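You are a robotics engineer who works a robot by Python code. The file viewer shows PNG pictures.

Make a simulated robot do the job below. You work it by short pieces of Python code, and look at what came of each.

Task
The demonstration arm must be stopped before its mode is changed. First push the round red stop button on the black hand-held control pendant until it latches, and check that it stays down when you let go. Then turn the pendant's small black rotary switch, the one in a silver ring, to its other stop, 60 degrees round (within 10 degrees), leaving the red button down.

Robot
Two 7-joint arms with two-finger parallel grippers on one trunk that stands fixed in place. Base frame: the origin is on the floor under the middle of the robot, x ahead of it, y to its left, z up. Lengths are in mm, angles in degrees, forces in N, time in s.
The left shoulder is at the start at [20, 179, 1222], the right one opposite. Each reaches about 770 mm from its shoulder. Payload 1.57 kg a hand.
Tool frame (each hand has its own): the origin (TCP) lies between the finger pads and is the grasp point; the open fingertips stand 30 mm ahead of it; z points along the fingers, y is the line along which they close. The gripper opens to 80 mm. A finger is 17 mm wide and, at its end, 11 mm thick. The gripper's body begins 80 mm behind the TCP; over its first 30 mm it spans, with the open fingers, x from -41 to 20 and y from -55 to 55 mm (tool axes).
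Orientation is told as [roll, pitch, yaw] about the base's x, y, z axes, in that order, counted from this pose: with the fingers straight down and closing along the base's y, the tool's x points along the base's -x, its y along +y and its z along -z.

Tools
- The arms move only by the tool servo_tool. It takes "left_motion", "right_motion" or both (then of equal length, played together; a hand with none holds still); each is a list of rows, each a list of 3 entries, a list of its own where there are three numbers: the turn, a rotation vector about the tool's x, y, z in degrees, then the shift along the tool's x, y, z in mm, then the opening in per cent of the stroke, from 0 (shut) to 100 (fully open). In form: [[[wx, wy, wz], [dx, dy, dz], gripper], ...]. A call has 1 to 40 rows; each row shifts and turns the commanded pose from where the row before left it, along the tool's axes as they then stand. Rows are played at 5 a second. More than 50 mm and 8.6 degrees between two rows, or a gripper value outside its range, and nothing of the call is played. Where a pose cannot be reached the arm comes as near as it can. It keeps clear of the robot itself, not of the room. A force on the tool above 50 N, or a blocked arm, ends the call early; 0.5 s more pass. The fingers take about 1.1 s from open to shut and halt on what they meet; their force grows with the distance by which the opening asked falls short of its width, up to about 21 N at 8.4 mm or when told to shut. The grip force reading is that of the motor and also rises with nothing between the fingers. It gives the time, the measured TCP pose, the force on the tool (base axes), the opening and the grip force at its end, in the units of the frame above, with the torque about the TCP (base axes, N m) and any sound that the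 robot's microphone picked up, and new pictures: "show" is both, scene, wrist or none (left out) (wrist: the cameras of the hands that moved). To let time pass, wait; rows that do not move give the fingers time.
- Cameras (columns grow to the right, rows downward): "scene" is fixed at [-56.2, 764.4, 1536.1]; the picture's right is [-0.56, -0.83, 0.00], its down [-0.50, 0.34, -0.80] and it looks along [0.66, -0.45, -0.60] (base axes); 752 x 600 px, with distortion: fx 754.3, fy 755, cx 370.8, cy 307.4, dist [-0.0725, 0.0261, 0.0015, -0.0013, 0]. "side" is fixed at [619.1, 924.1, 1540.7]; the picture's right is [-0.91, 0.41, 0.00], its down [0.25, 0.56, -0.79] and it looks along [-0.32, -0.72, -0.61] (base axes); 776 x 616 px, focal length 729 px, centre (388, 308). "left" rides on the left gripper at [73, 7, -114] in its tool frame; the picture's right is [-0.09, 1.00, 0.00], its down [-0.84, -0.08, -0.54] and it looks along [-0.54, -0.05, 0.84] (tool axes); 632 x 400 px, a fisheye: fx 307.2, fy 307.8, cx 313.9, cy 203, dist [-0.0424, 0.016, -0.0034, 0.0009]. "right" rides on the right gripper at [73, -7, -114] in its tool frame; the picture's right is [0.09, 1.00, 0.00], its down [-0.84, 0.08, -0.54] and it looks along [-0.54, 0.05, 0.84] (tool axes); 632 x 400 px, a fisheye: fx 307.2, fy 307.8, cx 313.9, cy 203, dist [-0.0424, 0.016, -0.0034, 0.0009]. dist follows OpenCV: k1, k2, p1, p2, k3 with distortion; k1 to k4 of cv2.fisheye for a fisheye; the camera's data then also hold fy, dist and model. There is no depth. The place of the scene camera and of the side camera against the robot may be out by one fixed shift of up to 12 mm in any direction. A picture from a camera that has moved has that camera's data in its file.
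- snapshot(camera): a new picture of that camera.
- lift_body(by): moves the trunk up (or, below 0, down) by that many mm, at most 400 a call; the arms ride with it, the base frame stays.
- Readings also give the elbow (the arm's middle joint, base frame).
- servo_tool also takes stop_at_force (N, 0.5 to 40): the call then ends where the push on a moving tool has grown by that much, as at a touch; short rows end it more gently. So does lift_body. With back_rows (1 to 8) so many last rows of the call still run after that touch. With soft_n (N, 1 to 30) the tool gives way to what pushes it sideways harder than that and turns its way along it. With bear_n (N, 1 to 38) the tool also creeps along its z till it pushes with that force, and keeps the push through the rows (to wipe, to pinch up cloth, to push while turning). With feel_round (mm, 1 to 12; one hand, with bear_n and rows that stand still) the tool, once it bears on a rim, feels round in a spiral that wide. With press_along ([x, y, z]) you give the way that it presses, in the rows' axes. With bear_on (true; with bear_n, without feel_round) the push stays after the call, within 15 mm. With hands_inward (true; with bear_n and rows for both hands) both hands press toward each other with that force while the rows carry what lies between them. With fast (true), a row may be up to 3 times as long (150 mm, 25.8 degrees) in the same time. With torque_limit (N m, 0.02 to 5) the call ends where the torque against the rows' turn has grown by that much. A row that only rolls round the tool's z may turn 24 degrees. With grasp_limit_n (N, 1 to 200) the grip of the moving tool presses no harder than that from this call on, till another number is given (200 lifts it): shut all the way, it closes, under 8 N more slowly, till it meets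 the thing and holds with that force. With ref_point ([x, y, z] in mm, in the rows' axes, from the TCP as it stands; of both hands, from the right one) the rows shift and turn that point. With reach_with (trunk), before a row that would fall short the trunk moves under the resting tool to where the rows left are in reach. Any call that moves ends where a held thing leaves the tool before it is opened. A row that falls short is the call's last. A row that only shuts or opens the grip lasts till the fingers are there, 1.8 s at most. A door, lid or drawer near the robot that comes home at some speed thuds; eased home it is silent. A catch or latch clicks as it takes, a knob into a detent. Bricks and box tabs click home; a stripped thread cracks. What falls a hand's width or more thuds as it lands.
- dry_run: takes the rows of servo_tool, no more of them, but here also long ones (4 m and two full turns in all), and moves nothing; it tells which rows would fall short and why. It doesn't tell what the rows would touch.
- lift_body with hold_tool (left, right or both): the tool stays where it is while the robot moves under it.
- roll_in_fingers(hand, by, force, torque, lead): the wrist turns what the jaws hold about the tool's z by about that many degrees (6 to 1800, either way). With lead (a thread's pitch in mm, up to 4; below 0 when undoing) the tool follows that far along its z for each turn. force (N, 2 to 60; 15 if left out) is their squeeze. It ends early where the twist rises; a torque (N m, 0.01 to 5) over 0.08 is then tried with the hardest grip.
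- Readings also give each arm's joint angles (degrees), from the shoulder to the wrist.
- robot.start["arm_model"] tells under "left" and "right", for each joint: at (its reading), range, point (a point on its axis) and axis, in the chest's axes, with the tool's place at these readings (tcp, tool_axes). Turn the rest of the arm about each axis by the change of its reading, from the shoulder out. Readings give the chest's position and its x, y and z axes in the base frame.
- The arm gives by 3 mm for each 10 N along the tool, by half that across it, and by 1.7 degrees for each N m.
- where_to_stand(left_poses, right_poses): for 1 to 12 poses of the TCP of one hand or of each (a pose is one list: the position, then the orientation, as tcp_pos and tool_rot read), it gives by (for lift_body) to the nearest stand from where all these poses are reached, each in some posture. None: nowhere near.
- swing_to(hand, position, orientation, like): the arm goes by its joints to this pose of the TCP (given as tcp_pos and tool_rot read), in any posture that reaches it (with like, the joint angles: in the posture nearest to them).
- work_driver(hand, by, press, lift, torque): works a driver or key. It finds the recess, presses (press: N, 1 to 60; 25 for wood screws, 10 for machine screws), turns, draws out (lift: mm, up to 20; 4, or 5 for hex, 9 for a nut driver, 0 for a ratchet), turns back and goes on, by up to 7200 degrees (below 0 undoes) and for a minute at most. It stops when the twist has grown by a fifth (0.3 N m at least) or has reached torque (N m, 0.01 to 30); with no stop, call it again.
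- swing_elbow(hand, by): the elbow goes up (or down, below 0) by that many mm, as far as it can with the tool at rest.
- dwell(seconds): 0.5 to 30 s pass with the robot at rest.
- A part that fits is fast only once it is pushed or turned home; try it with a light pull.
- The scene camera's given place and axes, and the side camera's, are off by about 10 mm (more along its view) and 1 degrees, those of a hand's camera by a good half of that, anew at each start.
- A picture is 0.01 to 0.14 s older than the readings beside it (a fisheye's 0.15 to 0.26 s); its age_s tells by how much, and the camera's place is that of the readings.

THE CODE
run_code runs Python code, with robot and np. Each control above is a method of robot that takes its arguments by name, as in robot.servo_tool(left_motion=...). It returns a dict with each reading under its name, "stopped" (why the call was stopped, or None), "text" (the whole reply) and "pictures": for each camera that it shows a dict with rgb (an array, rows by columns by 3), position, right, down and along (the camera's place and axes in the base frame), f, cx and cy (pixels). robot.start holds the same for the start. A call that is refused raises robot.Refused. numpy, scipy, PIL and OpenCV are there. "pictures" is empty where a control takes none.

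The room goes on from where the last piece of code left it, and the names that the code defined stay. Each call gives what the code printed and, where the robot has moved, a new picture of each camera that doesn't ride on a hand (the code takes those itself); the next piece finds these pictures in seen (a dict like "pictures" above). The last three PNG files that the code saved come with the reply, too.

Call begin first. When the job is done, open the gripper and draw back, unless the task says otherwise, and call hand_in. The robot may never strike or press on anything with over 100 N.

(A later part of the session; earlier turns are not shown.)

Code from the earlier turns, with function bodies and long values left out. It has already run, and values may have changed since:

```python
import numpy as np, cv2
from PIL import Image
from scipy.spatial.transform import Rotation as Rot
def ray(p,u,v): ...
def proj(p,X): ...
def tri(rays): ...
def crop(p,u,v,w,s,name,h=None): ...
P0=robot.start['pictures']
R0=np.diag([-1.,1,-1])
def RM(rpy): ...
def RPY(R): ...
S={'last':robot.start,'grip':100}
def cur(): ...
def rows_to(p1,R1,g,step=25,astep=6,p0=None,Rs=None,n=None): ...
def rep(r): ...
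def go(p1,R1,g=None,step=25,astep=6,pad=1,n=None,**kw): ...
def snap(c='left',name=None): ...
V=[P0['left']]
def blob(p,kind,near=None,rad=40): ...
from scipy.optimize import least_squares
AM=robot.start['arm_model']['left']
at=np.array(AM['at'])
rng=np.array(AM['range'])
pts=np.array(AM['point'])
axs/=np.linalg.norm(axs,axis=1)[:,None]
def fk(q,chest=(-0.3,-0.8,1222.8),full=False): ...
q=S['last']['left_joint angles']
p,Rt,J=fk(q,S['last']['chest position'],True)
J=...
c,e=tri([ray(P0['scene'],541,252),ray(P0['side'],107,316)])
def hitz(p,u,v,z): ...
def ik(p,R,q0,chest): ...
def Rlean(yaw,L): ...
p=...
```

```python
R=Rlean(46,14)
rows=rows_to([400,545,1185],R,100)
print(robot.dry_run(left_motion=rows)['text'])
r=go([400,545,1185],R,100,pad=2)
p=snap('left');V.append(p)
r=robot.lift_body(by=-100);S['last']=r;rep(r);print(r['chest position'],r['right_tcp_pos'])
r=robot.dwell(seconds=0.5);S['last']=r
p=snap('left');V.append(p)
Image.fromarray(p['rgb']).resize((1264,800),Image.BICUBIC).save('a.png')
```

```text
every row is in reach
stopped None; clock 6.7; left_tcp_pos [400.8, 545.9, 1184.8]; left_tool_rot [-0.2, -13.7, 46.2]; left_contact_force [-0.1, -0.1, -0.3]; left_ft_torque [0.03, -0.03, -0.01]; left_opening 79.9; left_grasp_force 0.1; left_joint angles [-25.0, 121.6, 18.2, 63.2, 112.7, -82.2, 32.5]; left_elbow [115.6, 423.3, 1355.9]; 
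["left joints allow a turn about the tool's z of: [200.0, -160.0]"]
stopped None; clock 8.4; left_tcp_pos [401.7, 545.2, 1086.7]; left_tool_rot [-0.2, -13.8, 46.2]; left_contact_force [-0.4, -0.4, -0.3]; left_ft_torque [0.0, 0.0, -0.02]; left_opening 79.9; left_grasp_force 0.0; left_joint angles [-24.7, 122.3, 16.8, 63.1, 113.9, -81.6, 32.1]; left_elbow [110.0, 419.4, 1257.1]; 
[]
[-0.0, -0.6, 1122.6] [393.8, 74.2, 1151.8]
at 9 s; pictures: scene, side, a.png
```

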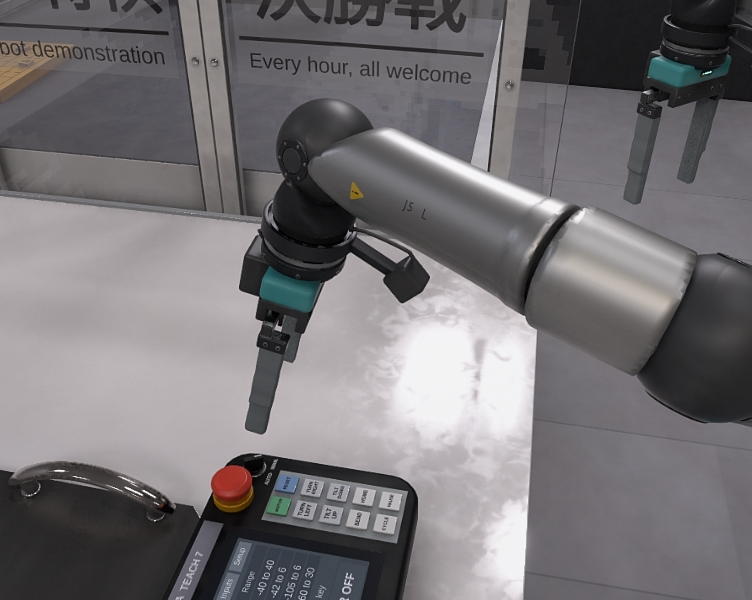

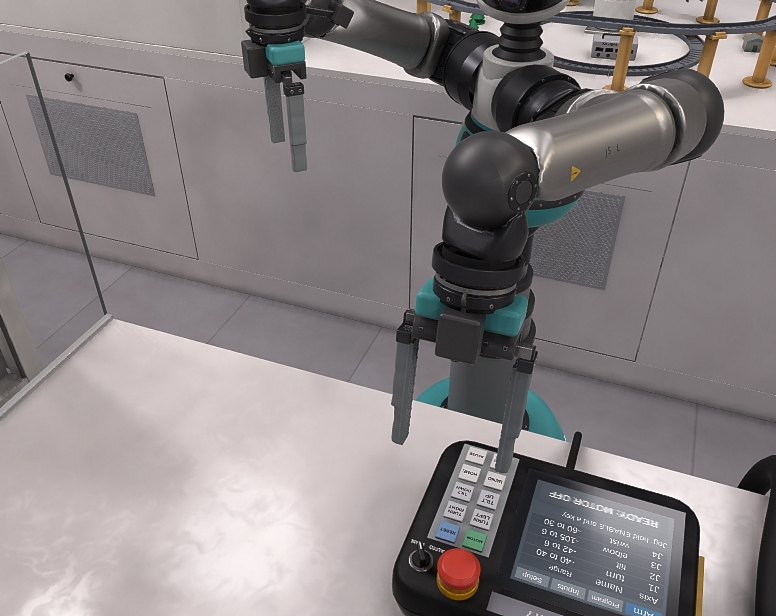

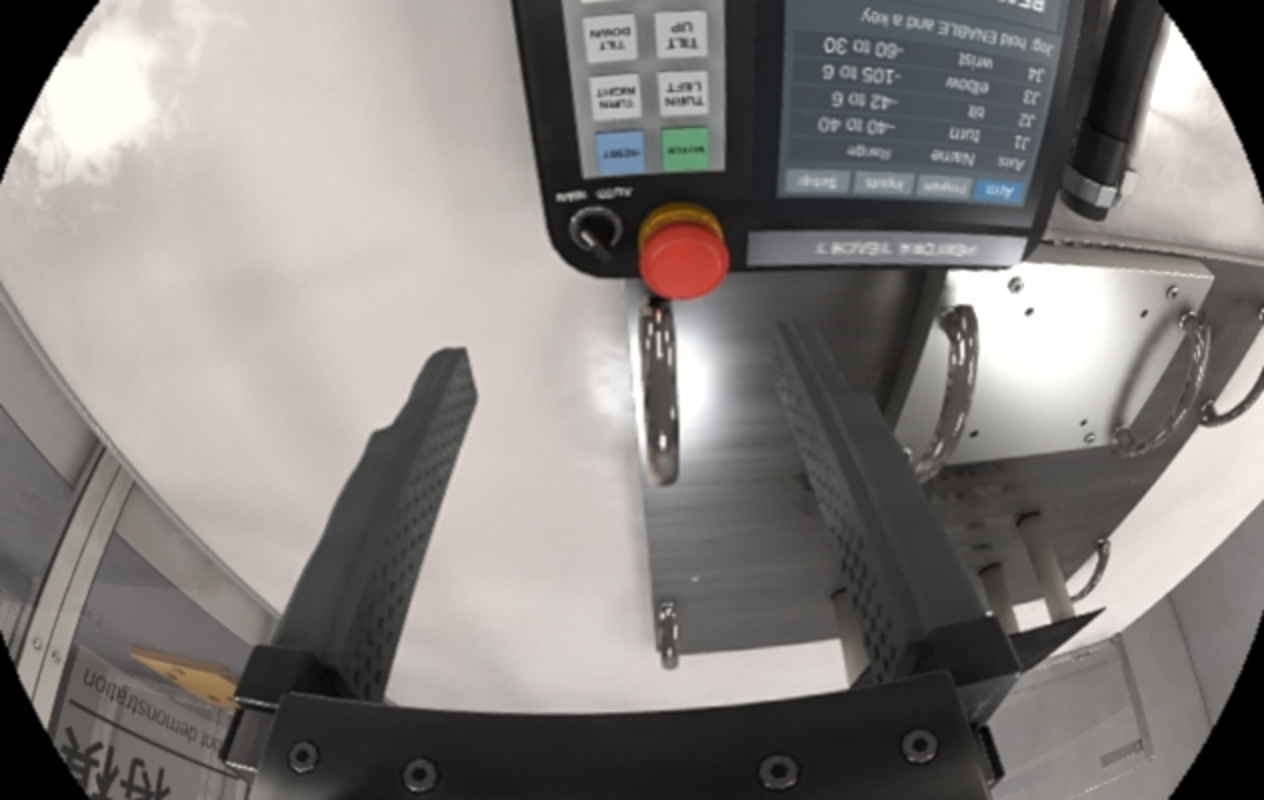

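```python
def Rrad(yaw,L,az=45):
    d=np.array([np.cos(np.radians(az)),np.sin(np.radians(az)),0])
    return Rot.from_rotvec(np.cross([0,0,-1],d)*np.radians(L)).as_matrix()@RM([0,0,yaw])
poses=[([410,550,1030],Rrad(46,12)),([415,555,1030],Rrad(85,12)),([410,560,1035],Rrad(125,12)),([405,545,1030],Rrad(60,6)),([410,560,1030],Rrad(10,12)),([400,560,1035],Rrad(-30,12)),([395,535,1030],Rrad(46,20))]
ims=[]
for pos,R in poses:
    t=robot.dry_run(left_motion=rows_to(pos,R,100))['text']
    if 'every row' not in t: print('skip',t);continue
    r=go(pos,R,100,pad=3)
    robot.dwell(seconds=0.5)
    p=snap('left');V.append(p);ims.append(p['rgb'])
while len(ims)%2: ims.append(ims[0]*0)
Image.fromarray(np.vstack([np.hstack(ims[i:i+2]) for i in range(0,len(ims),2)])).save('a.png')
```

```text
stopped None; clock 10.2; left_tcp_pos [408.0, 549.8, 1029.1]; left_tool_rot [0.0, -12.5, 45.6]; left_contact_force [0.9, -0.1, -0.3]; left_ft_torque [-0.02, -0.02, 0.0]; left_opening 79.9; left_grasp_force 0.0; left_joint angles [-31.2, 119.7, 17.0, 64.3, 113.5, -75.7, 32.3]; left_elbow [121.8, 430.3, 1239.5]; 
["left joints allow a turn about the tool's z of: [200.0, -160.0]"]
stopped None; clock 12.8; left_tcp_pos [416.1, 554.1, 1031.4]; left_tool_rot [-7.9, -8.9, 85.9]; left_contact_force [0.4, 0.4, -0.7]; left_ft_torque [0.0, -0.01, -0.01]; left_opening 79.9; left_grasp_force 0.1; left_joint angles [-34.7, 122.9, 15.9, 58.9, 119.2, -75.0, 68.4]; left_elbow [136.0, 421.7, 1240.3]; 
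["left joints allow a turn about the tool's z of: [240.0, -110.0]"]
stopped None; clock 15.4; left_tcp_pos [410.6, 560.8, 1034.9]; left_tool_rot [-11.7, -2.5, 125.3]; left_contact_force [0.4, 0.0, 0.4]; left_ft_torque [-0.02, -0.01, -0.01]; left_opening 79.9; left_grasp_force 0.0; left_joint angles [-32.8, 124.1, 11.5, 58.8, 121.8, -74.2, 106.5]; left_elbow [135.3, 414.1, 1247.2]; 
["left joints allow a turn about the tool's z of: [280.0, -70.0]"]
stopped None; clock 18.8; left_tcp_pos [402.9, 544.7, 1030.3]; left_tool_rot [-1.5, -5.8, 59.8]; left_contact_force [0.3, 0.0, 0.7]; left_ft_torque [-0.01, 0.02, 0.0]; left_opening 79.9; left_grasp_force 0.1; left_joint angles [-37.0, 122.5, 19.5, 56.0, 120.6, -82.0, 41.1]; left_elbow [139.4, 420.7, 1235.5]; 
["left joints allow a turn about the tool's z of: [210.0, -140.0]"]
stopped None; clock 21.8; left_tcp_pos [412.0, 561.1, 1029.2]; left_tool_rot [6.6, -9.9, 9.5]; left_contact_force [-0.2, -0.1, 0.1]; left_ft_torque [0.02, -0.04, -0.01]; left_opening 79.9; left_grasp_force 0.1; left_joint angles [-36.2, 118.7, 23.8, 58.9, 112.3, -78.3, -6.0]; left_elbow [130.0, 429.2, 1226.4]; 
["left joints allow a turn about the tool's z of: [160.0, -190.0]"]
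stopped None; clock 24.4; left_tcp_pos [398.5, 560.0, 1034.3]; left_tool_rot [11.7, -3.2, -30.1]; left_contact_force [-0.5, 0.2, 0.0]; left_ft_torque [0.01, -0.02, 0.01]; left_opening 79.9; left_grasp_force 0.1; left_joint angles [-32.1, 115.4, 25.2, 63.0, 107.1, -81.1, -43.8]; left_elbow [115.1, 439.0, 1223.0]; 
["left joints allow a turn about the tool's z of: [130.0, -220.0]"]
stopped None; clock 28.2; left_tcp_pos [395.8, 535.3, 1032.1]; left_tool_rot [-0.5, -20.0, 45.5]; left_contact_force [0.1, 0.7, -0.7]; left_ft_torque [-0.07, -0.02, -0.02]; left_opening 79.9; left_grasp_force 0.1; left_joint angles [-15.5, 111.5, 13.2, 82.7, 97.1, -74.8, 45.5]; left_elbow [78.3, 447.4, 1220.6]; 
["left joints allow a turn about the tool's z of: [210.0, -130.0]"]
at 29 s; pictures: scene, side, a.png
```

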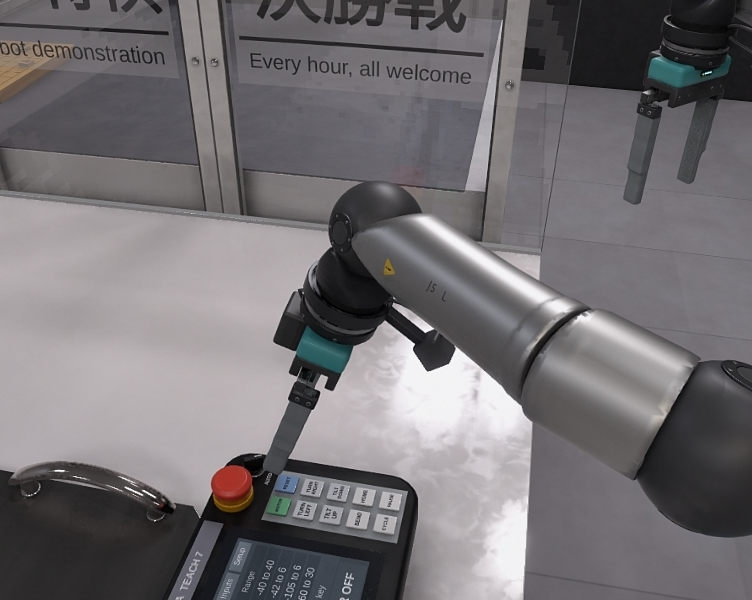

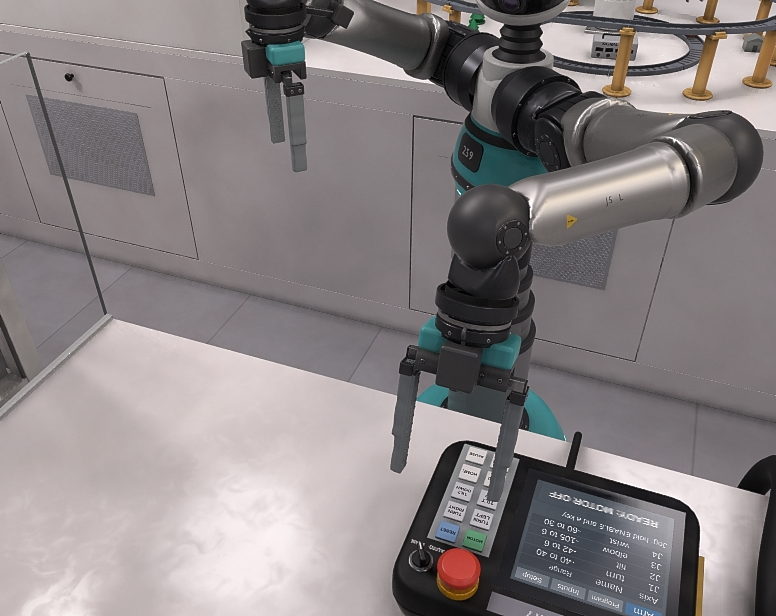

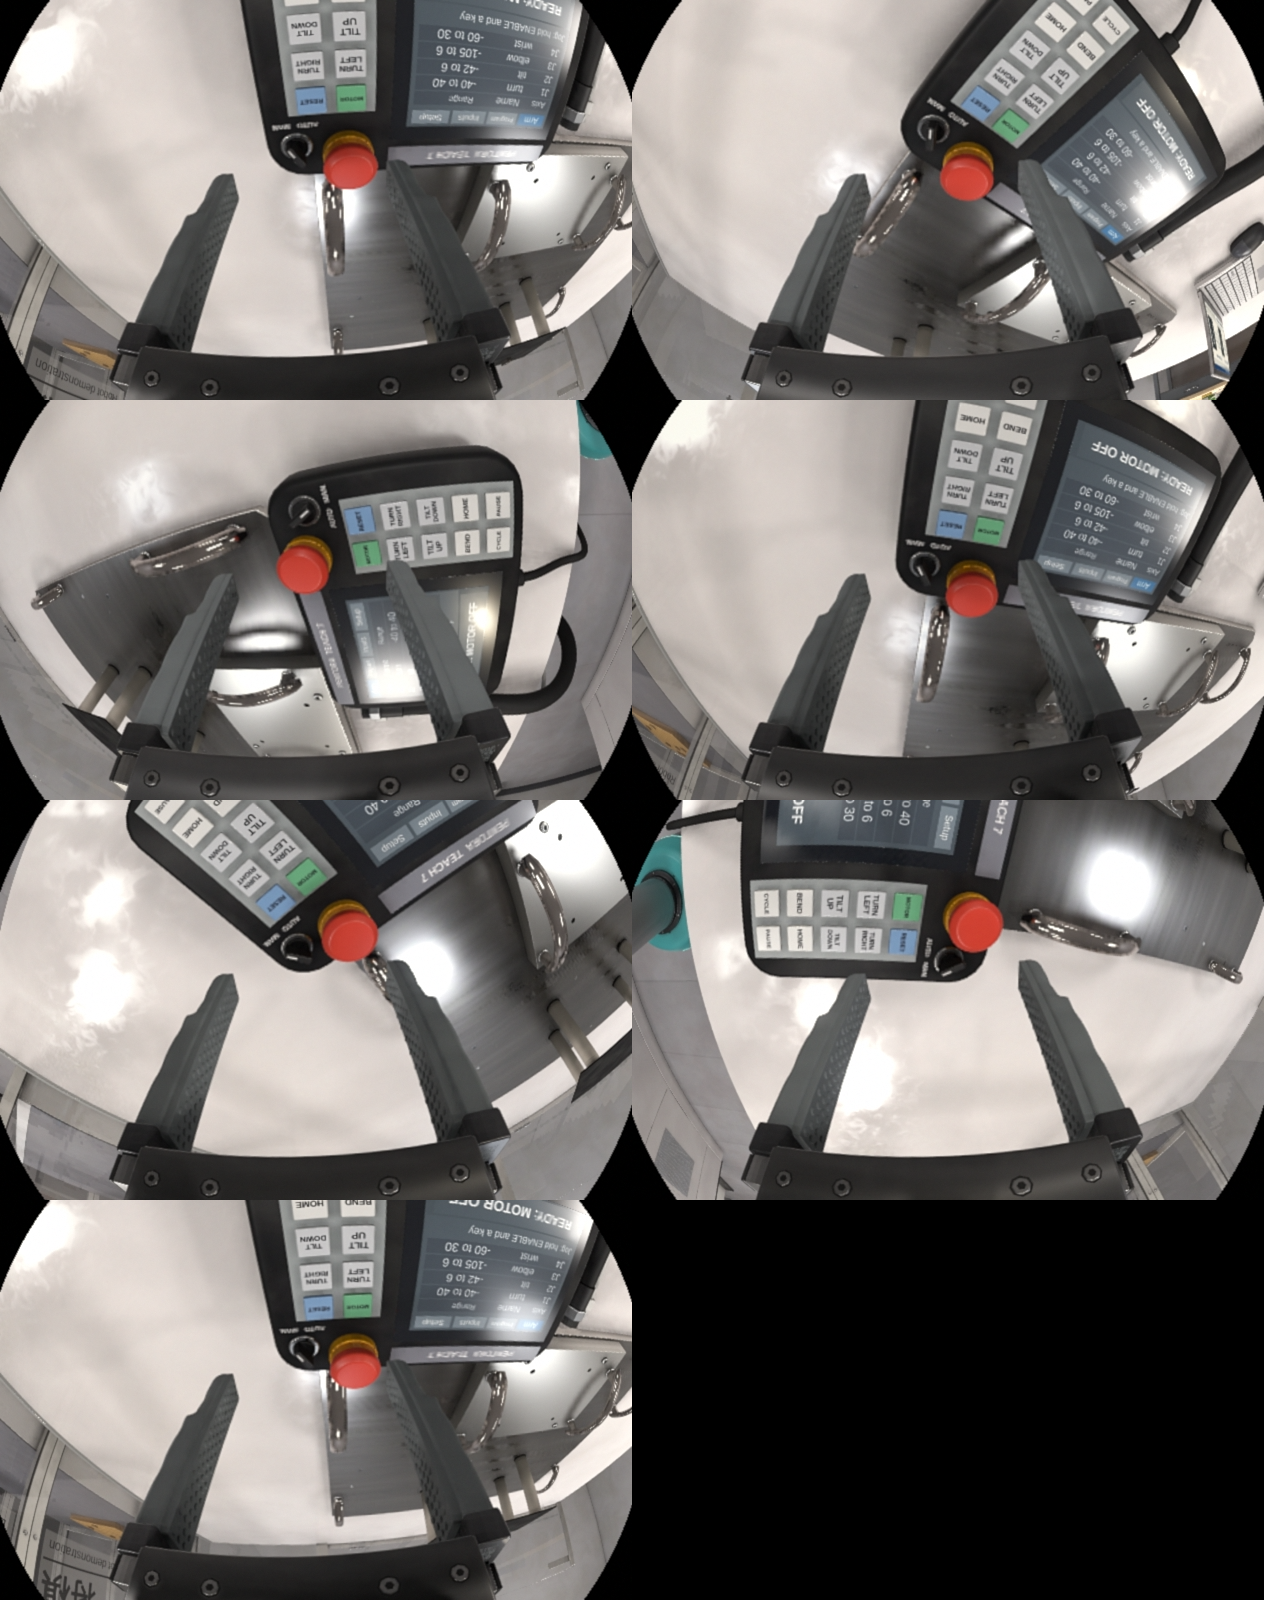

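```python
X0={'red':[422,601,946.6],'green':[386.2,569.3,927.5],'blue':[405.7,549.6,927.5]}
obs=[]
for i,p in enumerate(V):
    for k in X0:
        b=blob(p,k,proj(p,X0[k])[0],16)
        if b: obs.append((i,k,np.array(b[:2])))
def corr(p,x):
    C=np.stack([p['right'],p['down'],p['along']],1)
    U,_,Vt=np.linalg.svd(C);C=U@Vt
    C2=C@Rot.from_rotvec(np.radians(x[3:6])).as_matrix()
    q=dict(p);q['position']=np.array(p['position'])+C@x[:3];q['right'],q['down'],q['along']=C2.T
    return q
ks=list(X0)
def res(x):
    out=[]
    for i,k,uv in obs:
        j=ks.index(k);out+=list(proj(corr(V[i],x),x[6+3*j:9+3*j])[0]-uv)
    return np.r_[out,x[:3]/4*.5,x[3:6]/.5*.5]
s=least_squares(res,np.r_[np.zeros(6),np.concatenate([X0[k] for k in ks])],loss='soft_l1',f_scale=.7)
CAL=s.x[:6];print(s.x.round(2));print(len(obs),np.sqrt(np.mean(s.fun[:-6]**2)))
print(np.sqrt(np.diag(np.linalg.inv(s.jac.T@s.jac))).round(2)*.5)
for n,(i,k,uv) in enumerate(obs): print(i,k,s.fun[2*n:2*n+2].round(1),end=' | ')
# rectified top views
def rect(p,c,z,w=35,sc=8,cal=True):
    q=corr(p,CAL) if cal else p
    g=(np.arange(2*w*sc)+.5)/sc-w
    xx,yy=np.meshgrid(c[0]+g,c[1]-g)
    uv=proj(q,np.stack([xx.ravel(),yy.ravel(),np.full(xx.size,z)],1)).reshape(*xx.shape,2).astype(np.float32)
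    return cv2.remap(p['rgb'],uv[...,0],uv[...,1],cv2.INTER_CUBIC)
def gam(im,g=.6): return (255*(im/255.)**g).astype(np.uint8)
ims=[]
for p in V[5:]:
    u,v=proj(corr(p,CAL),[440,566,930])[0]
    ims.append(gam(np.array(crop(p,int(u),int(v),25,8,None))))
ims.append(ims[0]*0)
Image.fromarray(np.vstack([np.hstack(ims[:4]),np.hstack(ims[4:8])])).save('a.png')
```

```text
[ 3.4900e+00 -7.3800e+00 -1.0700e+00 -5.0000e-01 -3.4000e-01 -1.1000e-01
  4.1751e+02  5.9690e+02  9.4913e+02  3.8239e+02  5.6614e+02  9.3061e+02
  4.0158e+02  5.4675e+02  9.3085e+02]
36 0.6640122103726178
[0.395 0.985 1.125 0.105 0.09  0.135 0.37  0.425 1.495 0.31  0.34  1.65
 0.315 0.295 1.685]
0 red [-0.2 -0.1] | 0 green [0.  0.1] | 0 blue [0.1 0.4] | 1 red [-0.3 -0. ] | 1 green [0.1 0.2] | 1 blue [0.  0.1] | 2 red [-0.4 -1.3] | 2 green [-0.3 -0.5] | 2 blue [-0.2 -0.6] | 3 red [-0.3  0.2] | 3 green [-0.1  0.5] | 3 blue [-0.2  0.8] | 4 red [ 1.  -0.5] | 4 green [ 1.2 -0.7] | 4 blue [ 0.8 -0.8] | 5 red [-0.5 -1. ] | 5 green [-0.6 -1.5] | 5 blue [-0.8 -1.5] | 6 red [-0.3  0.9] | 6 green [-0.2  0.6] | 6 blue [-0.2  0.8] | 7 red [-0.3  1. ] | 7 green [-0.3  1. ] | 7 blue [-0.3  1. ] | 8 red [ 0.  -0.5] | 8 green [ 0. -0.] | 8 blue [-0.  -0.2] | 9 red [-0.   0.1] | 9 green [-0.3  0.2] | 9 blue [-0.2  0.2] | 10 red [1.4 0.6] | 10 green [1.5 0.6] | 10 blue [1.5 0.8] | 11 red [ 0.7 -0.3] | 11 green [ 0.4 -0.9] | 11 blue [ 0.6 -1.1] |
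at 29 s; pictures: a.png
```

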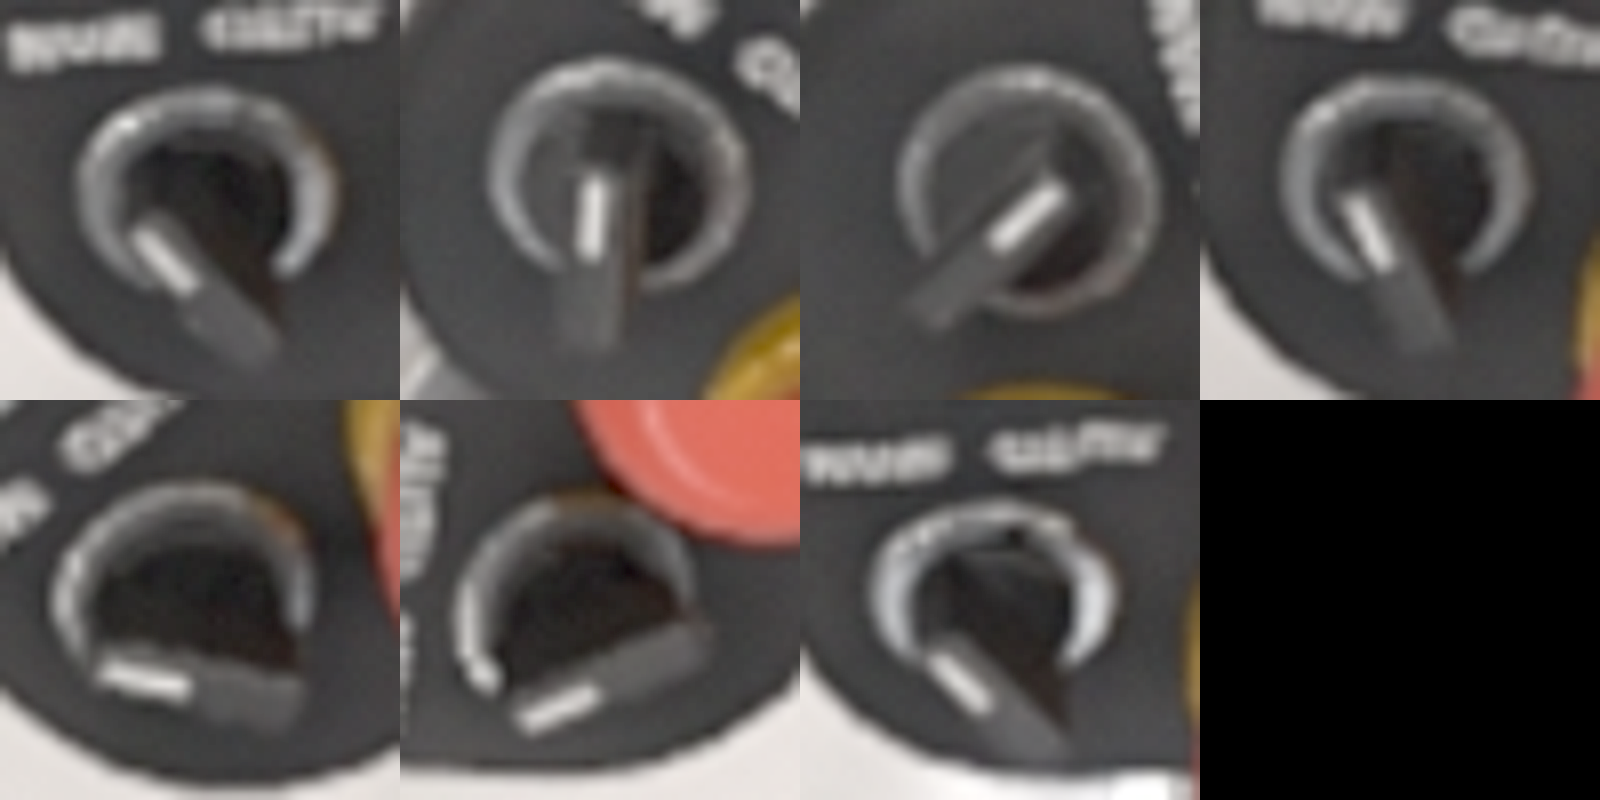

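```python
clk={'A':[(140,228),(596,177),(1058,185),(1354,197),(102,672),(520,722),(935,655)],
'B':[(193,288),(591,260),(996,246),(1386,268),(190,688),(598,690),(987,708)],
'C':[(262,357),(585,350),(920,320),(1428,348),(298,703),(703,642),(1055,755)],
'ring':[(208,198),(620,177),(1028,192),(1406,186),(184,602),(576,608),(994,594)]}
T={}
for k,l in clk.items():
    rs=[]
    for p,(x,y) in zip(V[5:],l):
        q=corr(p,CAL);u,v=proj(q,[440,566,930])[0]
        rs.append(ray(q,(x%400+.5)/8-.5+int(u)-25,(y%400+.5)/8-.5+int(v)-25))
    T[k],e=tri(rs);print(k,T[k].round(1),e)
d=T['C']-T['A'];print('len',np.linalg.norm(d),'yaw',np.degrees(np.arctan2(d[1],d[0])),'mid',(T['A']+T['C'])/2)
def grid(im,c,w,sc,st=10):
    im=im.copy()
    for x in range(int(np.ceil((c[0]-w)/st))*st,int(c[0]+w)+1,st):
        u=int((x-c[0]+w)*sc);cv2.line(im,(u,0),(u,im.shape[0]),(0,255,255),1);cv2.putText(im,str(x),(u+2,12),0,.4,(0,255,0),1)
    for y in range(int(np.ceil((c[1]-w)/st))*st,int(c[1]+w)+1,st):
        v=int((c[1]+w-y)*sc);cv2.line(im,(0,v),(im.shape[1],v),(0,255,255),1);cv2.putText(im,str(y),(2,v-2),0,.4,(0,255,0),1)
    return im
c=[425,582]
def avg(z): return np.mean([rect(p,c,z,45,6) for p in V[5:]],0).astype(np.uint8)
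ims=[grid(gam(avg(z)),c,45,6) for z in (930,945,950,955)]
Image.fromarray(np.vstack([np.hstack(ims[:2]),np.hstack(ims[2:])])).save('a.png')
```

```text
A [436.3 554.8 946.3] [0.9, 0.3, 0.8, 0.1, 0.4, 1.1, 0.8]
B [438.2 562.5 946.6] [0.7, 0.1, 0.7, 0.2, 0.4, 1.1, 0.9]
C [441.1 572.7 945.2] [0.9, 0.4, 0.3, 0.5, 0.4, 0.7, 0.3]
ring [438.7 563.6 930.5] [1.3, 0.6, 0.7, 0.2, 0.5, 1.0, 0.5]
len 18.620565935472055 yaw 74.94622398728983 mid [438.66581056 563.77397551 945.70382509]
at 29 s; pictures: a.png
```

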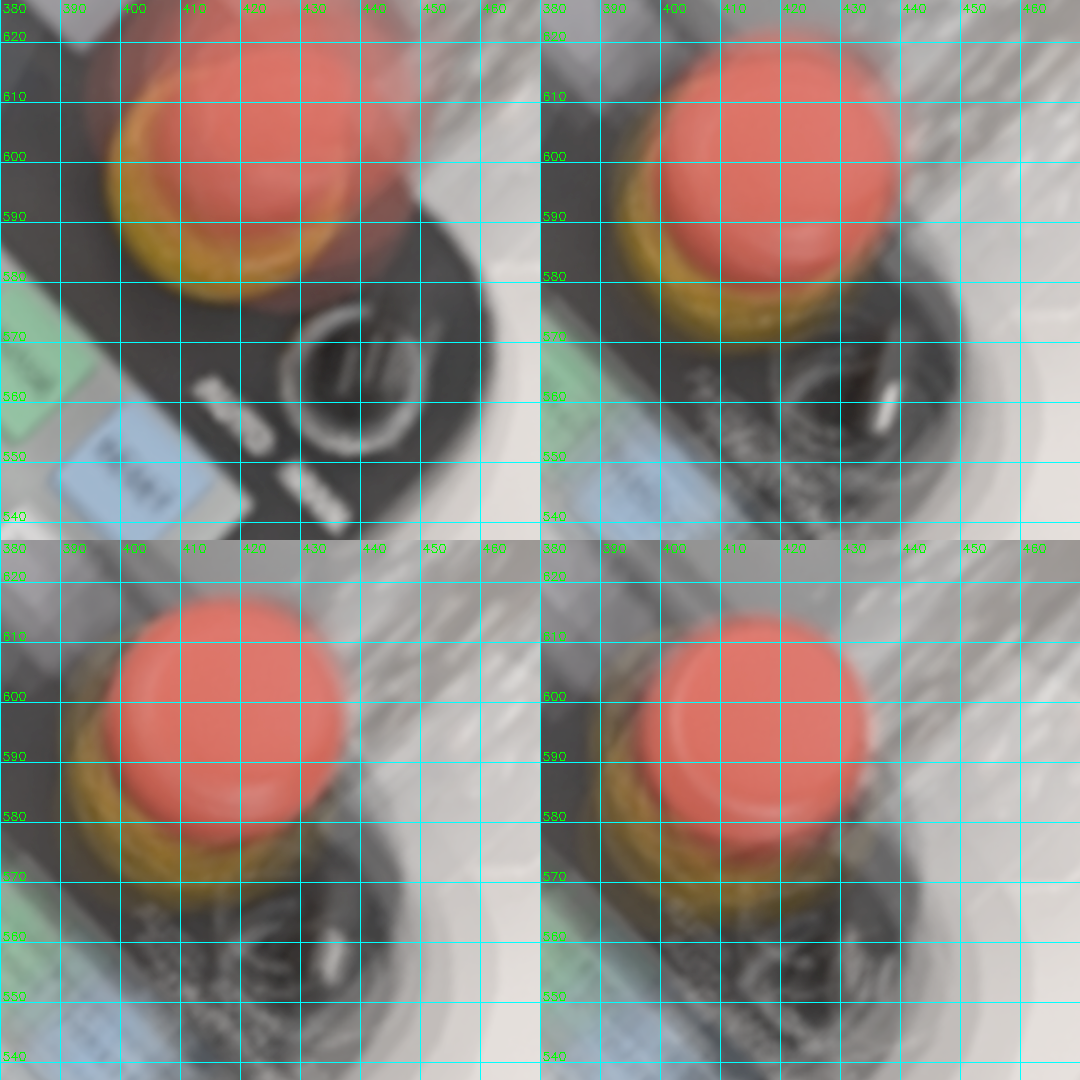

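```python
BTN=np.array([417.5,597,955.]);SW=np.array([438.7,563.7,946.])
def tip():
    p,R=cur();return p+30*R[:,2]
def refresh(t=.5):
    r=robot.dwell(seconds=t);S['last']=r;return r
Rb=Rrad(46,13)
d45=np.array([np.cos(np.radians(46)),np.sin(np.radians(46)),0])
tgt=BTN+3*d45+[0,0,40]
refresh()
rows=rows_to(tgt-30*Rb[:,2],Rb,0,15,4)
print(robot.dry_run(left_motion=rows+[[[0,0,0],list(map(float,Rb.T@[0,0,-58])),0]])['text'])
r=go(cur()[0],cur()[1],0,pad=6)
r=go(tgt-30*Rb[:,2],Rb,0,15,4,pad=3);refresh()
tgt=BTN+3*d45+[0,0,20]
r=go(tgt-30*Rb[:,2],Rb,0,7,4,pad=3);refresh()
print('tip',tip(),'want',tgt,RPY(cur()[1]))
p=snap('left');q=corr(p,CAL)
im=np.array(Image.fromarray(p['rgb']).resize((632*4,400*4),Image.BICUBIC))
pc,Rc=cur()
for X,col in [(tip(),(0,255,0))]+[(pc+Rc@[a,b,30],(0,255,255)) for a in(-8.5,8.5) for b in(-11,11)]+[(BTN,(0,0,255))]:
    u,v=(proj(q,X)[0]+.5)*4;cv2.circle(im,(int(u),int(v)),3,col,-1)
Image.fromarray(im[300:1100,800:1700]).save('a.png')
```

```text
every row is in reach
stopped None; clock 32.0; left_tcp_pos [395.3, 535.3, 1032.2]; left_tool_rot [-0.5, -20.0, 45.9]; left_contact_force [0.1, -0.1, -0.3]; left_ft_torque [-0.01, -0.04, 0.01]; left_opening 0.0; left_grasp_force 15.9; left_joint angles [-15.4, 111.5, 13.1, 82.8, 97.1, -74.9, 45.8]; left_elbow [74.9, 446.5, 1222.9]; 
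["left joints allow a turn about the tool's z of: [210.0, -130.0]"]
stopped None; clock 33.7; left_tcp_pos [413.0, 593.3, 1023.3]; left_tool_rot [0.0, -13.1, 45.8]; left_contact_force [0.4, -0.3, 0.0]; left_ft_torque [0.02, 0.02, -0.02]; left_opening 0.0; left_grasp_force 16.2; left_joint angles [-43.5, 120.6, 24.8, 47.6, 116.5, -76.8, 21.3]; left_elbow [148.1, 424.5, 1217.5]; 
["left joints allow a turn about the tool's z of: [190.0, -160.0]"]
stopped None; clock 35.5; left_tcp_pos [416.8, 594.7, 1002.1]; left_tool_rot [0.0, -13.1, 45.9]; left_contact_force [-0.2, -0.3, -0.2]; left_ft_torque [0.01, -0.04, 0.02]; left_opening 0.0; left_grasp_force 16.1; left_joint angles [-45.7, 119.8, 25.0, 48.4, 116.6, -74.3, 21.8]; left_elbow [150.3, 424.6, 1207.5]; 
["left joints allow a turn about the tool's z of: [190.0, -160.0]"]
tip [421.53188636 599.58292793 973.08072098] want [419.58397511 599.1580194  975.        ] [  0.  -13.1  45.9]
at 36 s; pictures: scene, side, a.png
```

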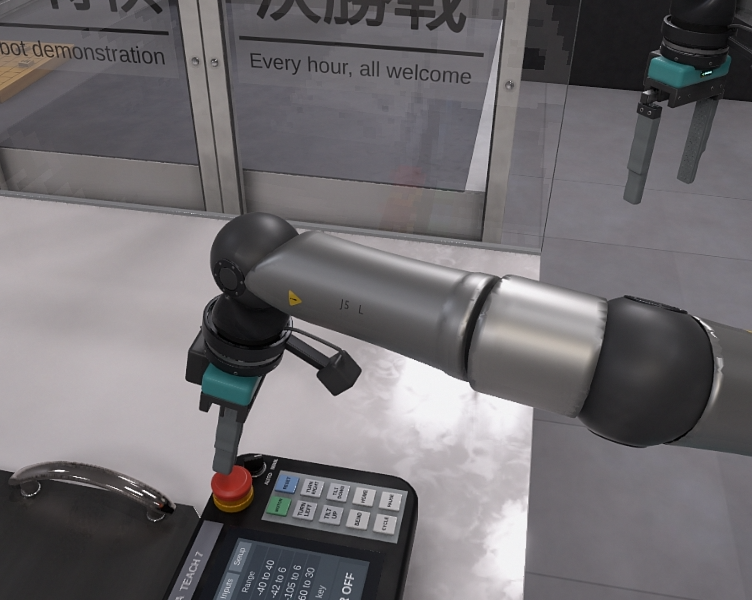

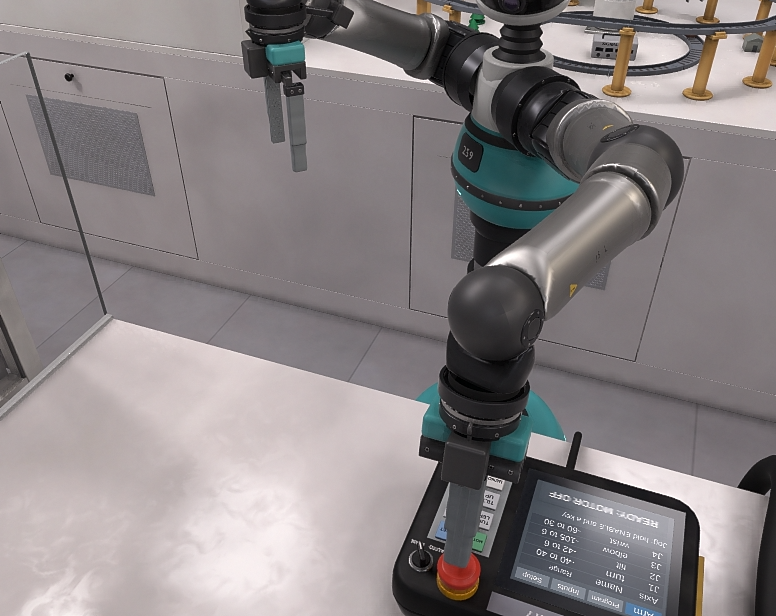

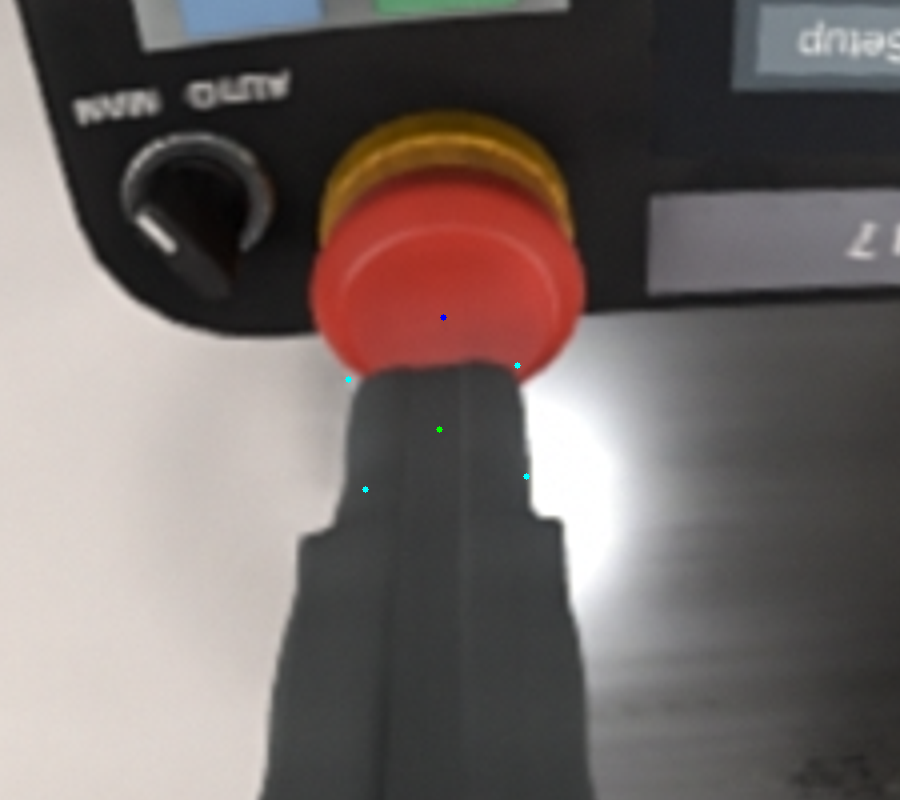

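```python
PRE=dict(seen);PRE['left']=p
def rel(dp,n=1,pad=0,g=None,quiet=False,**kw):
    g=S['grip'] if g is None else g;S['grip']=g
    R=cur()[1];d=R.T@np.array(dp,float)/n
    r=robot.servo_tool(left_motion=[[[0,0,0],list(map(float,d)),float(g)]]*n+[[[0,0,0],[0,0,0],float(g)]]*pad,**kw);S['last']=r
    if not quiet: rep(r)
    return r
def short(r):
    extra=[l for l in r['text'].split('\n') if not l.startswith(('left_','right_','clock','chest','trunk','left joints'))]
    print('tip',tip().round(1),'rpy',r['left_tool_rot'],'F',r['left_contact_force'],'T',r['left_ft_torque'],'op',r['left_opening'],r['left_grasp_force'],r['stopped'] or '',extra or '')
r=rel([-1.5,0,-8],4,2,quiet=True,stop_at_force=3);short(r)
r=rel([0,0,-14],14,2,quiet=True,stop_at_force=3);short(r)
short(refresh())
```

```text
tip [421.1 599.9 967.2] rpy [0.0, -13.1, 45.9] F [0.1, -0.4, -0.8] T [0.01, 0.0, 0.0] op 0.0 16.5  
tip [419.2 599.  962.7] rpy [0.0, -13.1, 45.8] F [0.0, 0.1, 0.8] T [-0.02, -0.03, 0.0] op 0.0 16.0 stopped in row 9 (left hand): the force on the tool changed by as much as was asked; the commanded pose now lies on the row's line, as far along as the tool got ["stopped in row 9 (left hand): the force on the tool changed by as much as was asked; the commanded pose now lies on the row's line, as far along as the tool got"]
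tip [419.2 599.  962.7] rpy [0.0, -13.1, 45.8] F [-0.3, -0.3, 0.1] T [0.0, -0.02, 0.0] op 0.0 16.8
at 40 s; pictures: scene, side
```

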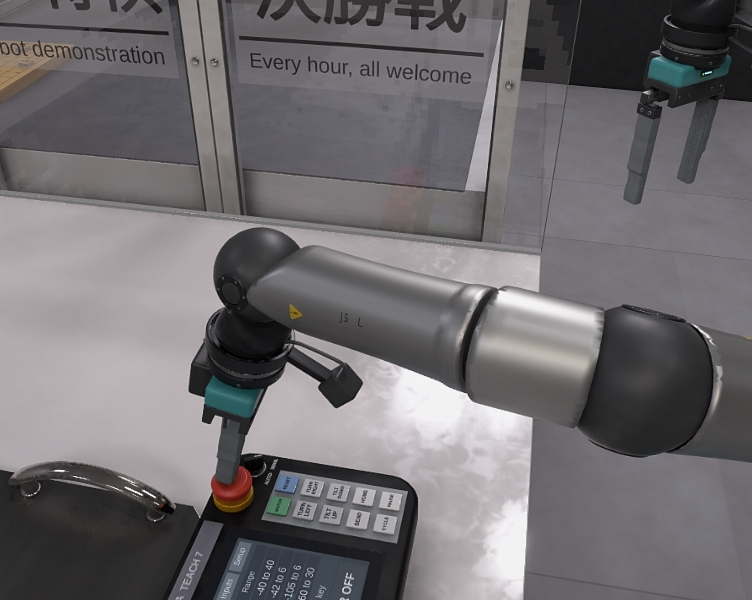

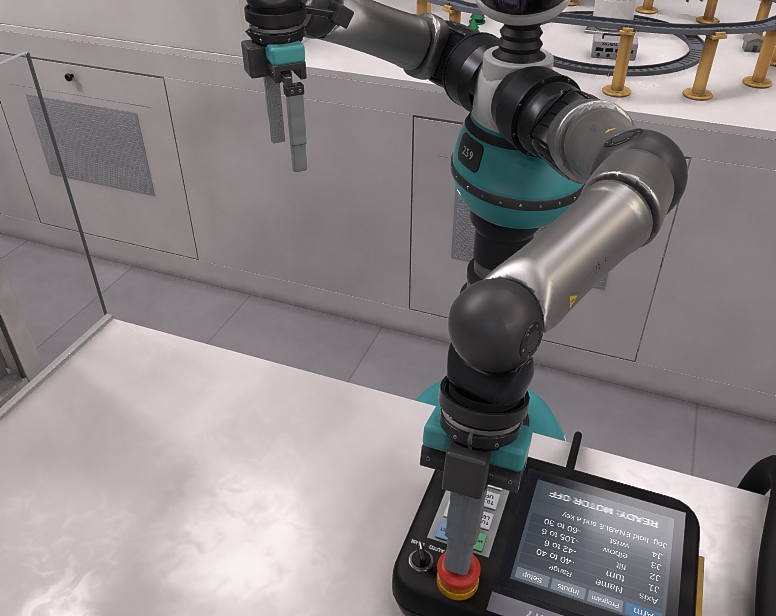

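```python
for i in range(10):
    r=rel([0,0,-1.5],1,3,quiet=True);short(r)
    if r['stopped'] or r['left_contact_force'][2]>22 or 'click' in r['text']: break
p=snap('left');crop(p,312,160,110,4,'a.png',90)
```

```text
tip [419.3 599.  962.5] rpy [0.0, -13.2, 45.9] F [-0.2, 0.0, 4.3] T [0.01, 0.04, 0.01] op 0.0 16.3  
tip [419.3 598.9 962.4] rpy [0.0, -13.3, 45.8] F [-1.3, 1.3, 4.9] T [-0.01, 0.01, 0.01] op 0.0 16.4  
tip [419.3 599.  962.2] rpy [0.0, -13.2, 45.8] F [-2.0, 0.2, 9.3] T [0.0, 0.1, -0.01] op 0.0 16.5  
tip [419.5 599.8 961.8] rpy [0.0, -13.3, 45.8] F [-2.2, -0.6, 10.4] T [-0.01, 0.12, 0.0] op 0.0 16.0  
tip [418.7 598.  957.1] rpy [0.1, -12.8, 46.3] F [-3.5, 0.0, 7.5] T [-0.03, 0.14, 0.0] op 0.0 16.6  
tip [418.6 597.9 957. ] rpy [0.1, -12.7, 46.2] F [-3.8, 0.4, 9.5] T [-0.02, 0.09, 0.04] op 0.0 16.5  
tip [418.8 597.9 957. ] rpy [-0.1, -12.7, 46.3] F [-5.8, -0.6, 13.1] T [-0.04, 0.18, -0.03] op 0.0 16.4  
tip [418.8 598.  957.1] rpy [0.1, -12.9, 46.3] F [-5.4, -0.3, 15.1] T [-0.01, 0.24, -0.01] op 0.0 16.8  
tip [418.8 598.  957.1] rpy [0.1, -12.9, 46.3] F [-5.7, -0.3, 17.2] T [-0.04, 0.25, -0.01] op 0.0 16.2  
tip [418.8 598.  957.1] rpy [0.1, -13.0, 46.3] F [-7.2, 0.1, 20.5] T [-0.03, 0.25, -0.01] op 0.0 16.2
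at 49 s; pictures: scene, side, a.png
```

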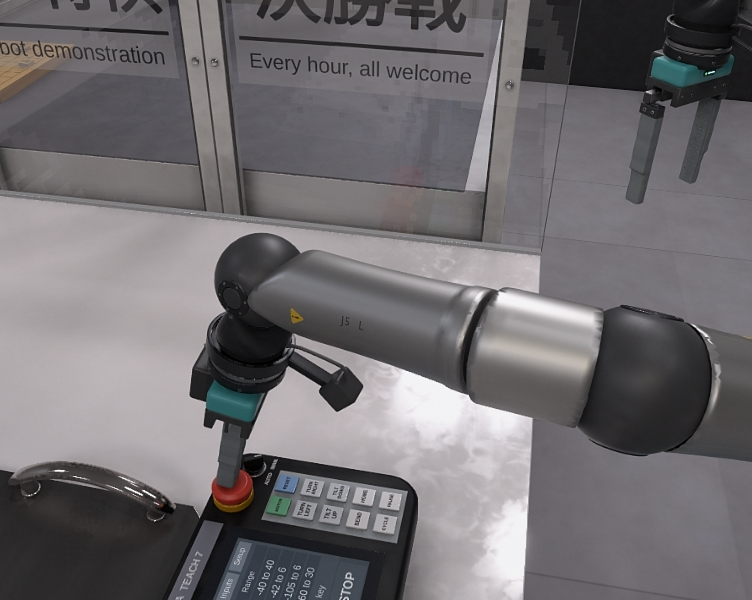

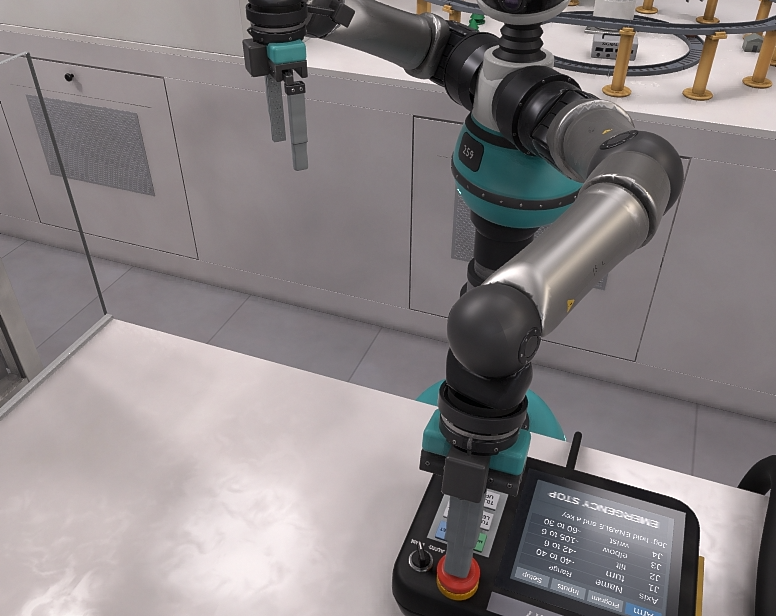

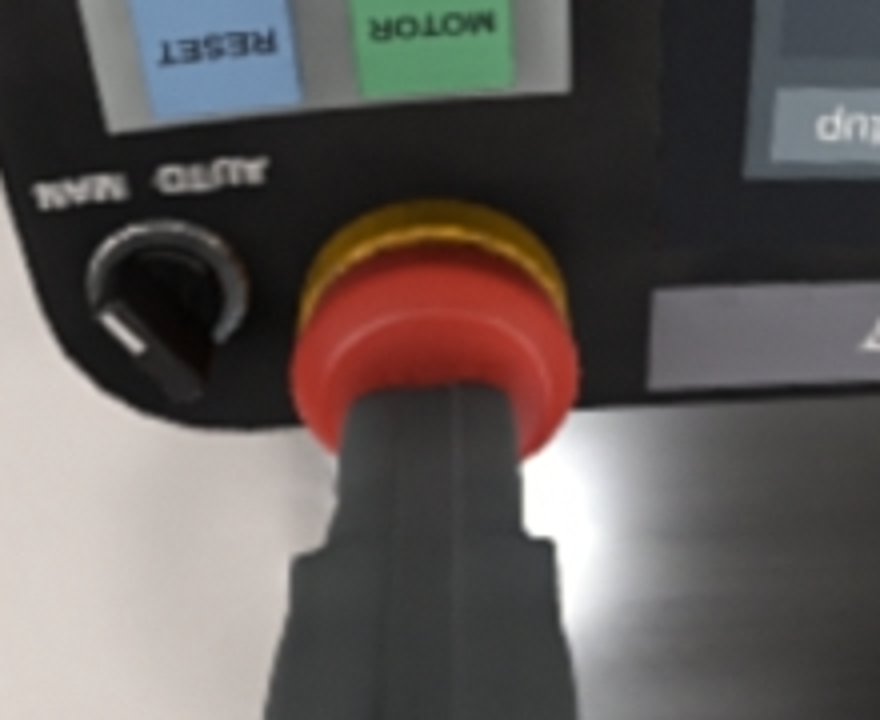

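```python
PRESSED=dict(seen)
r=rel([0,0,-0+25.5],10,3,quiet=True);short(r)
short(refresh(2))
p=snap('left');AFT={'left':p,'scene':snap('scene'),'side':snap('side')}
a=np.hstack([np.array(crop(x['scene'],240,482,40,6,None)) for x in (PRE,PRESSED,AFT)])
b=np.hstack([np.array(crop(x['side'],447,570,40,6,None)) for x in (PRE,PRESSED,AFT)])
Image.fromarray(np.vstack([a,b])).save('a.png')
Image.fromarray(np.hstack([np.array(crop(x['left'],305,150,70,5,None)) for x in (PRE,AFT)])).save('b.png')
```

```text
tip [420.9 598.4 971.2] rpy [-0.1, -12.9, 46.2] F [-0.5, -0.6, -0.4] T [0.01, 0.01, 0.0] op 0.0 16.4  
tip [420.8 598.4 971. ] rpy [-0.1, -12.9, 46.2] F [-0.8, 0.3, 0.6] T [0.05, -0.02, 0.0] op 0.0 16.8
at 54 s; pictures: scene, side, a.png, b.png
```

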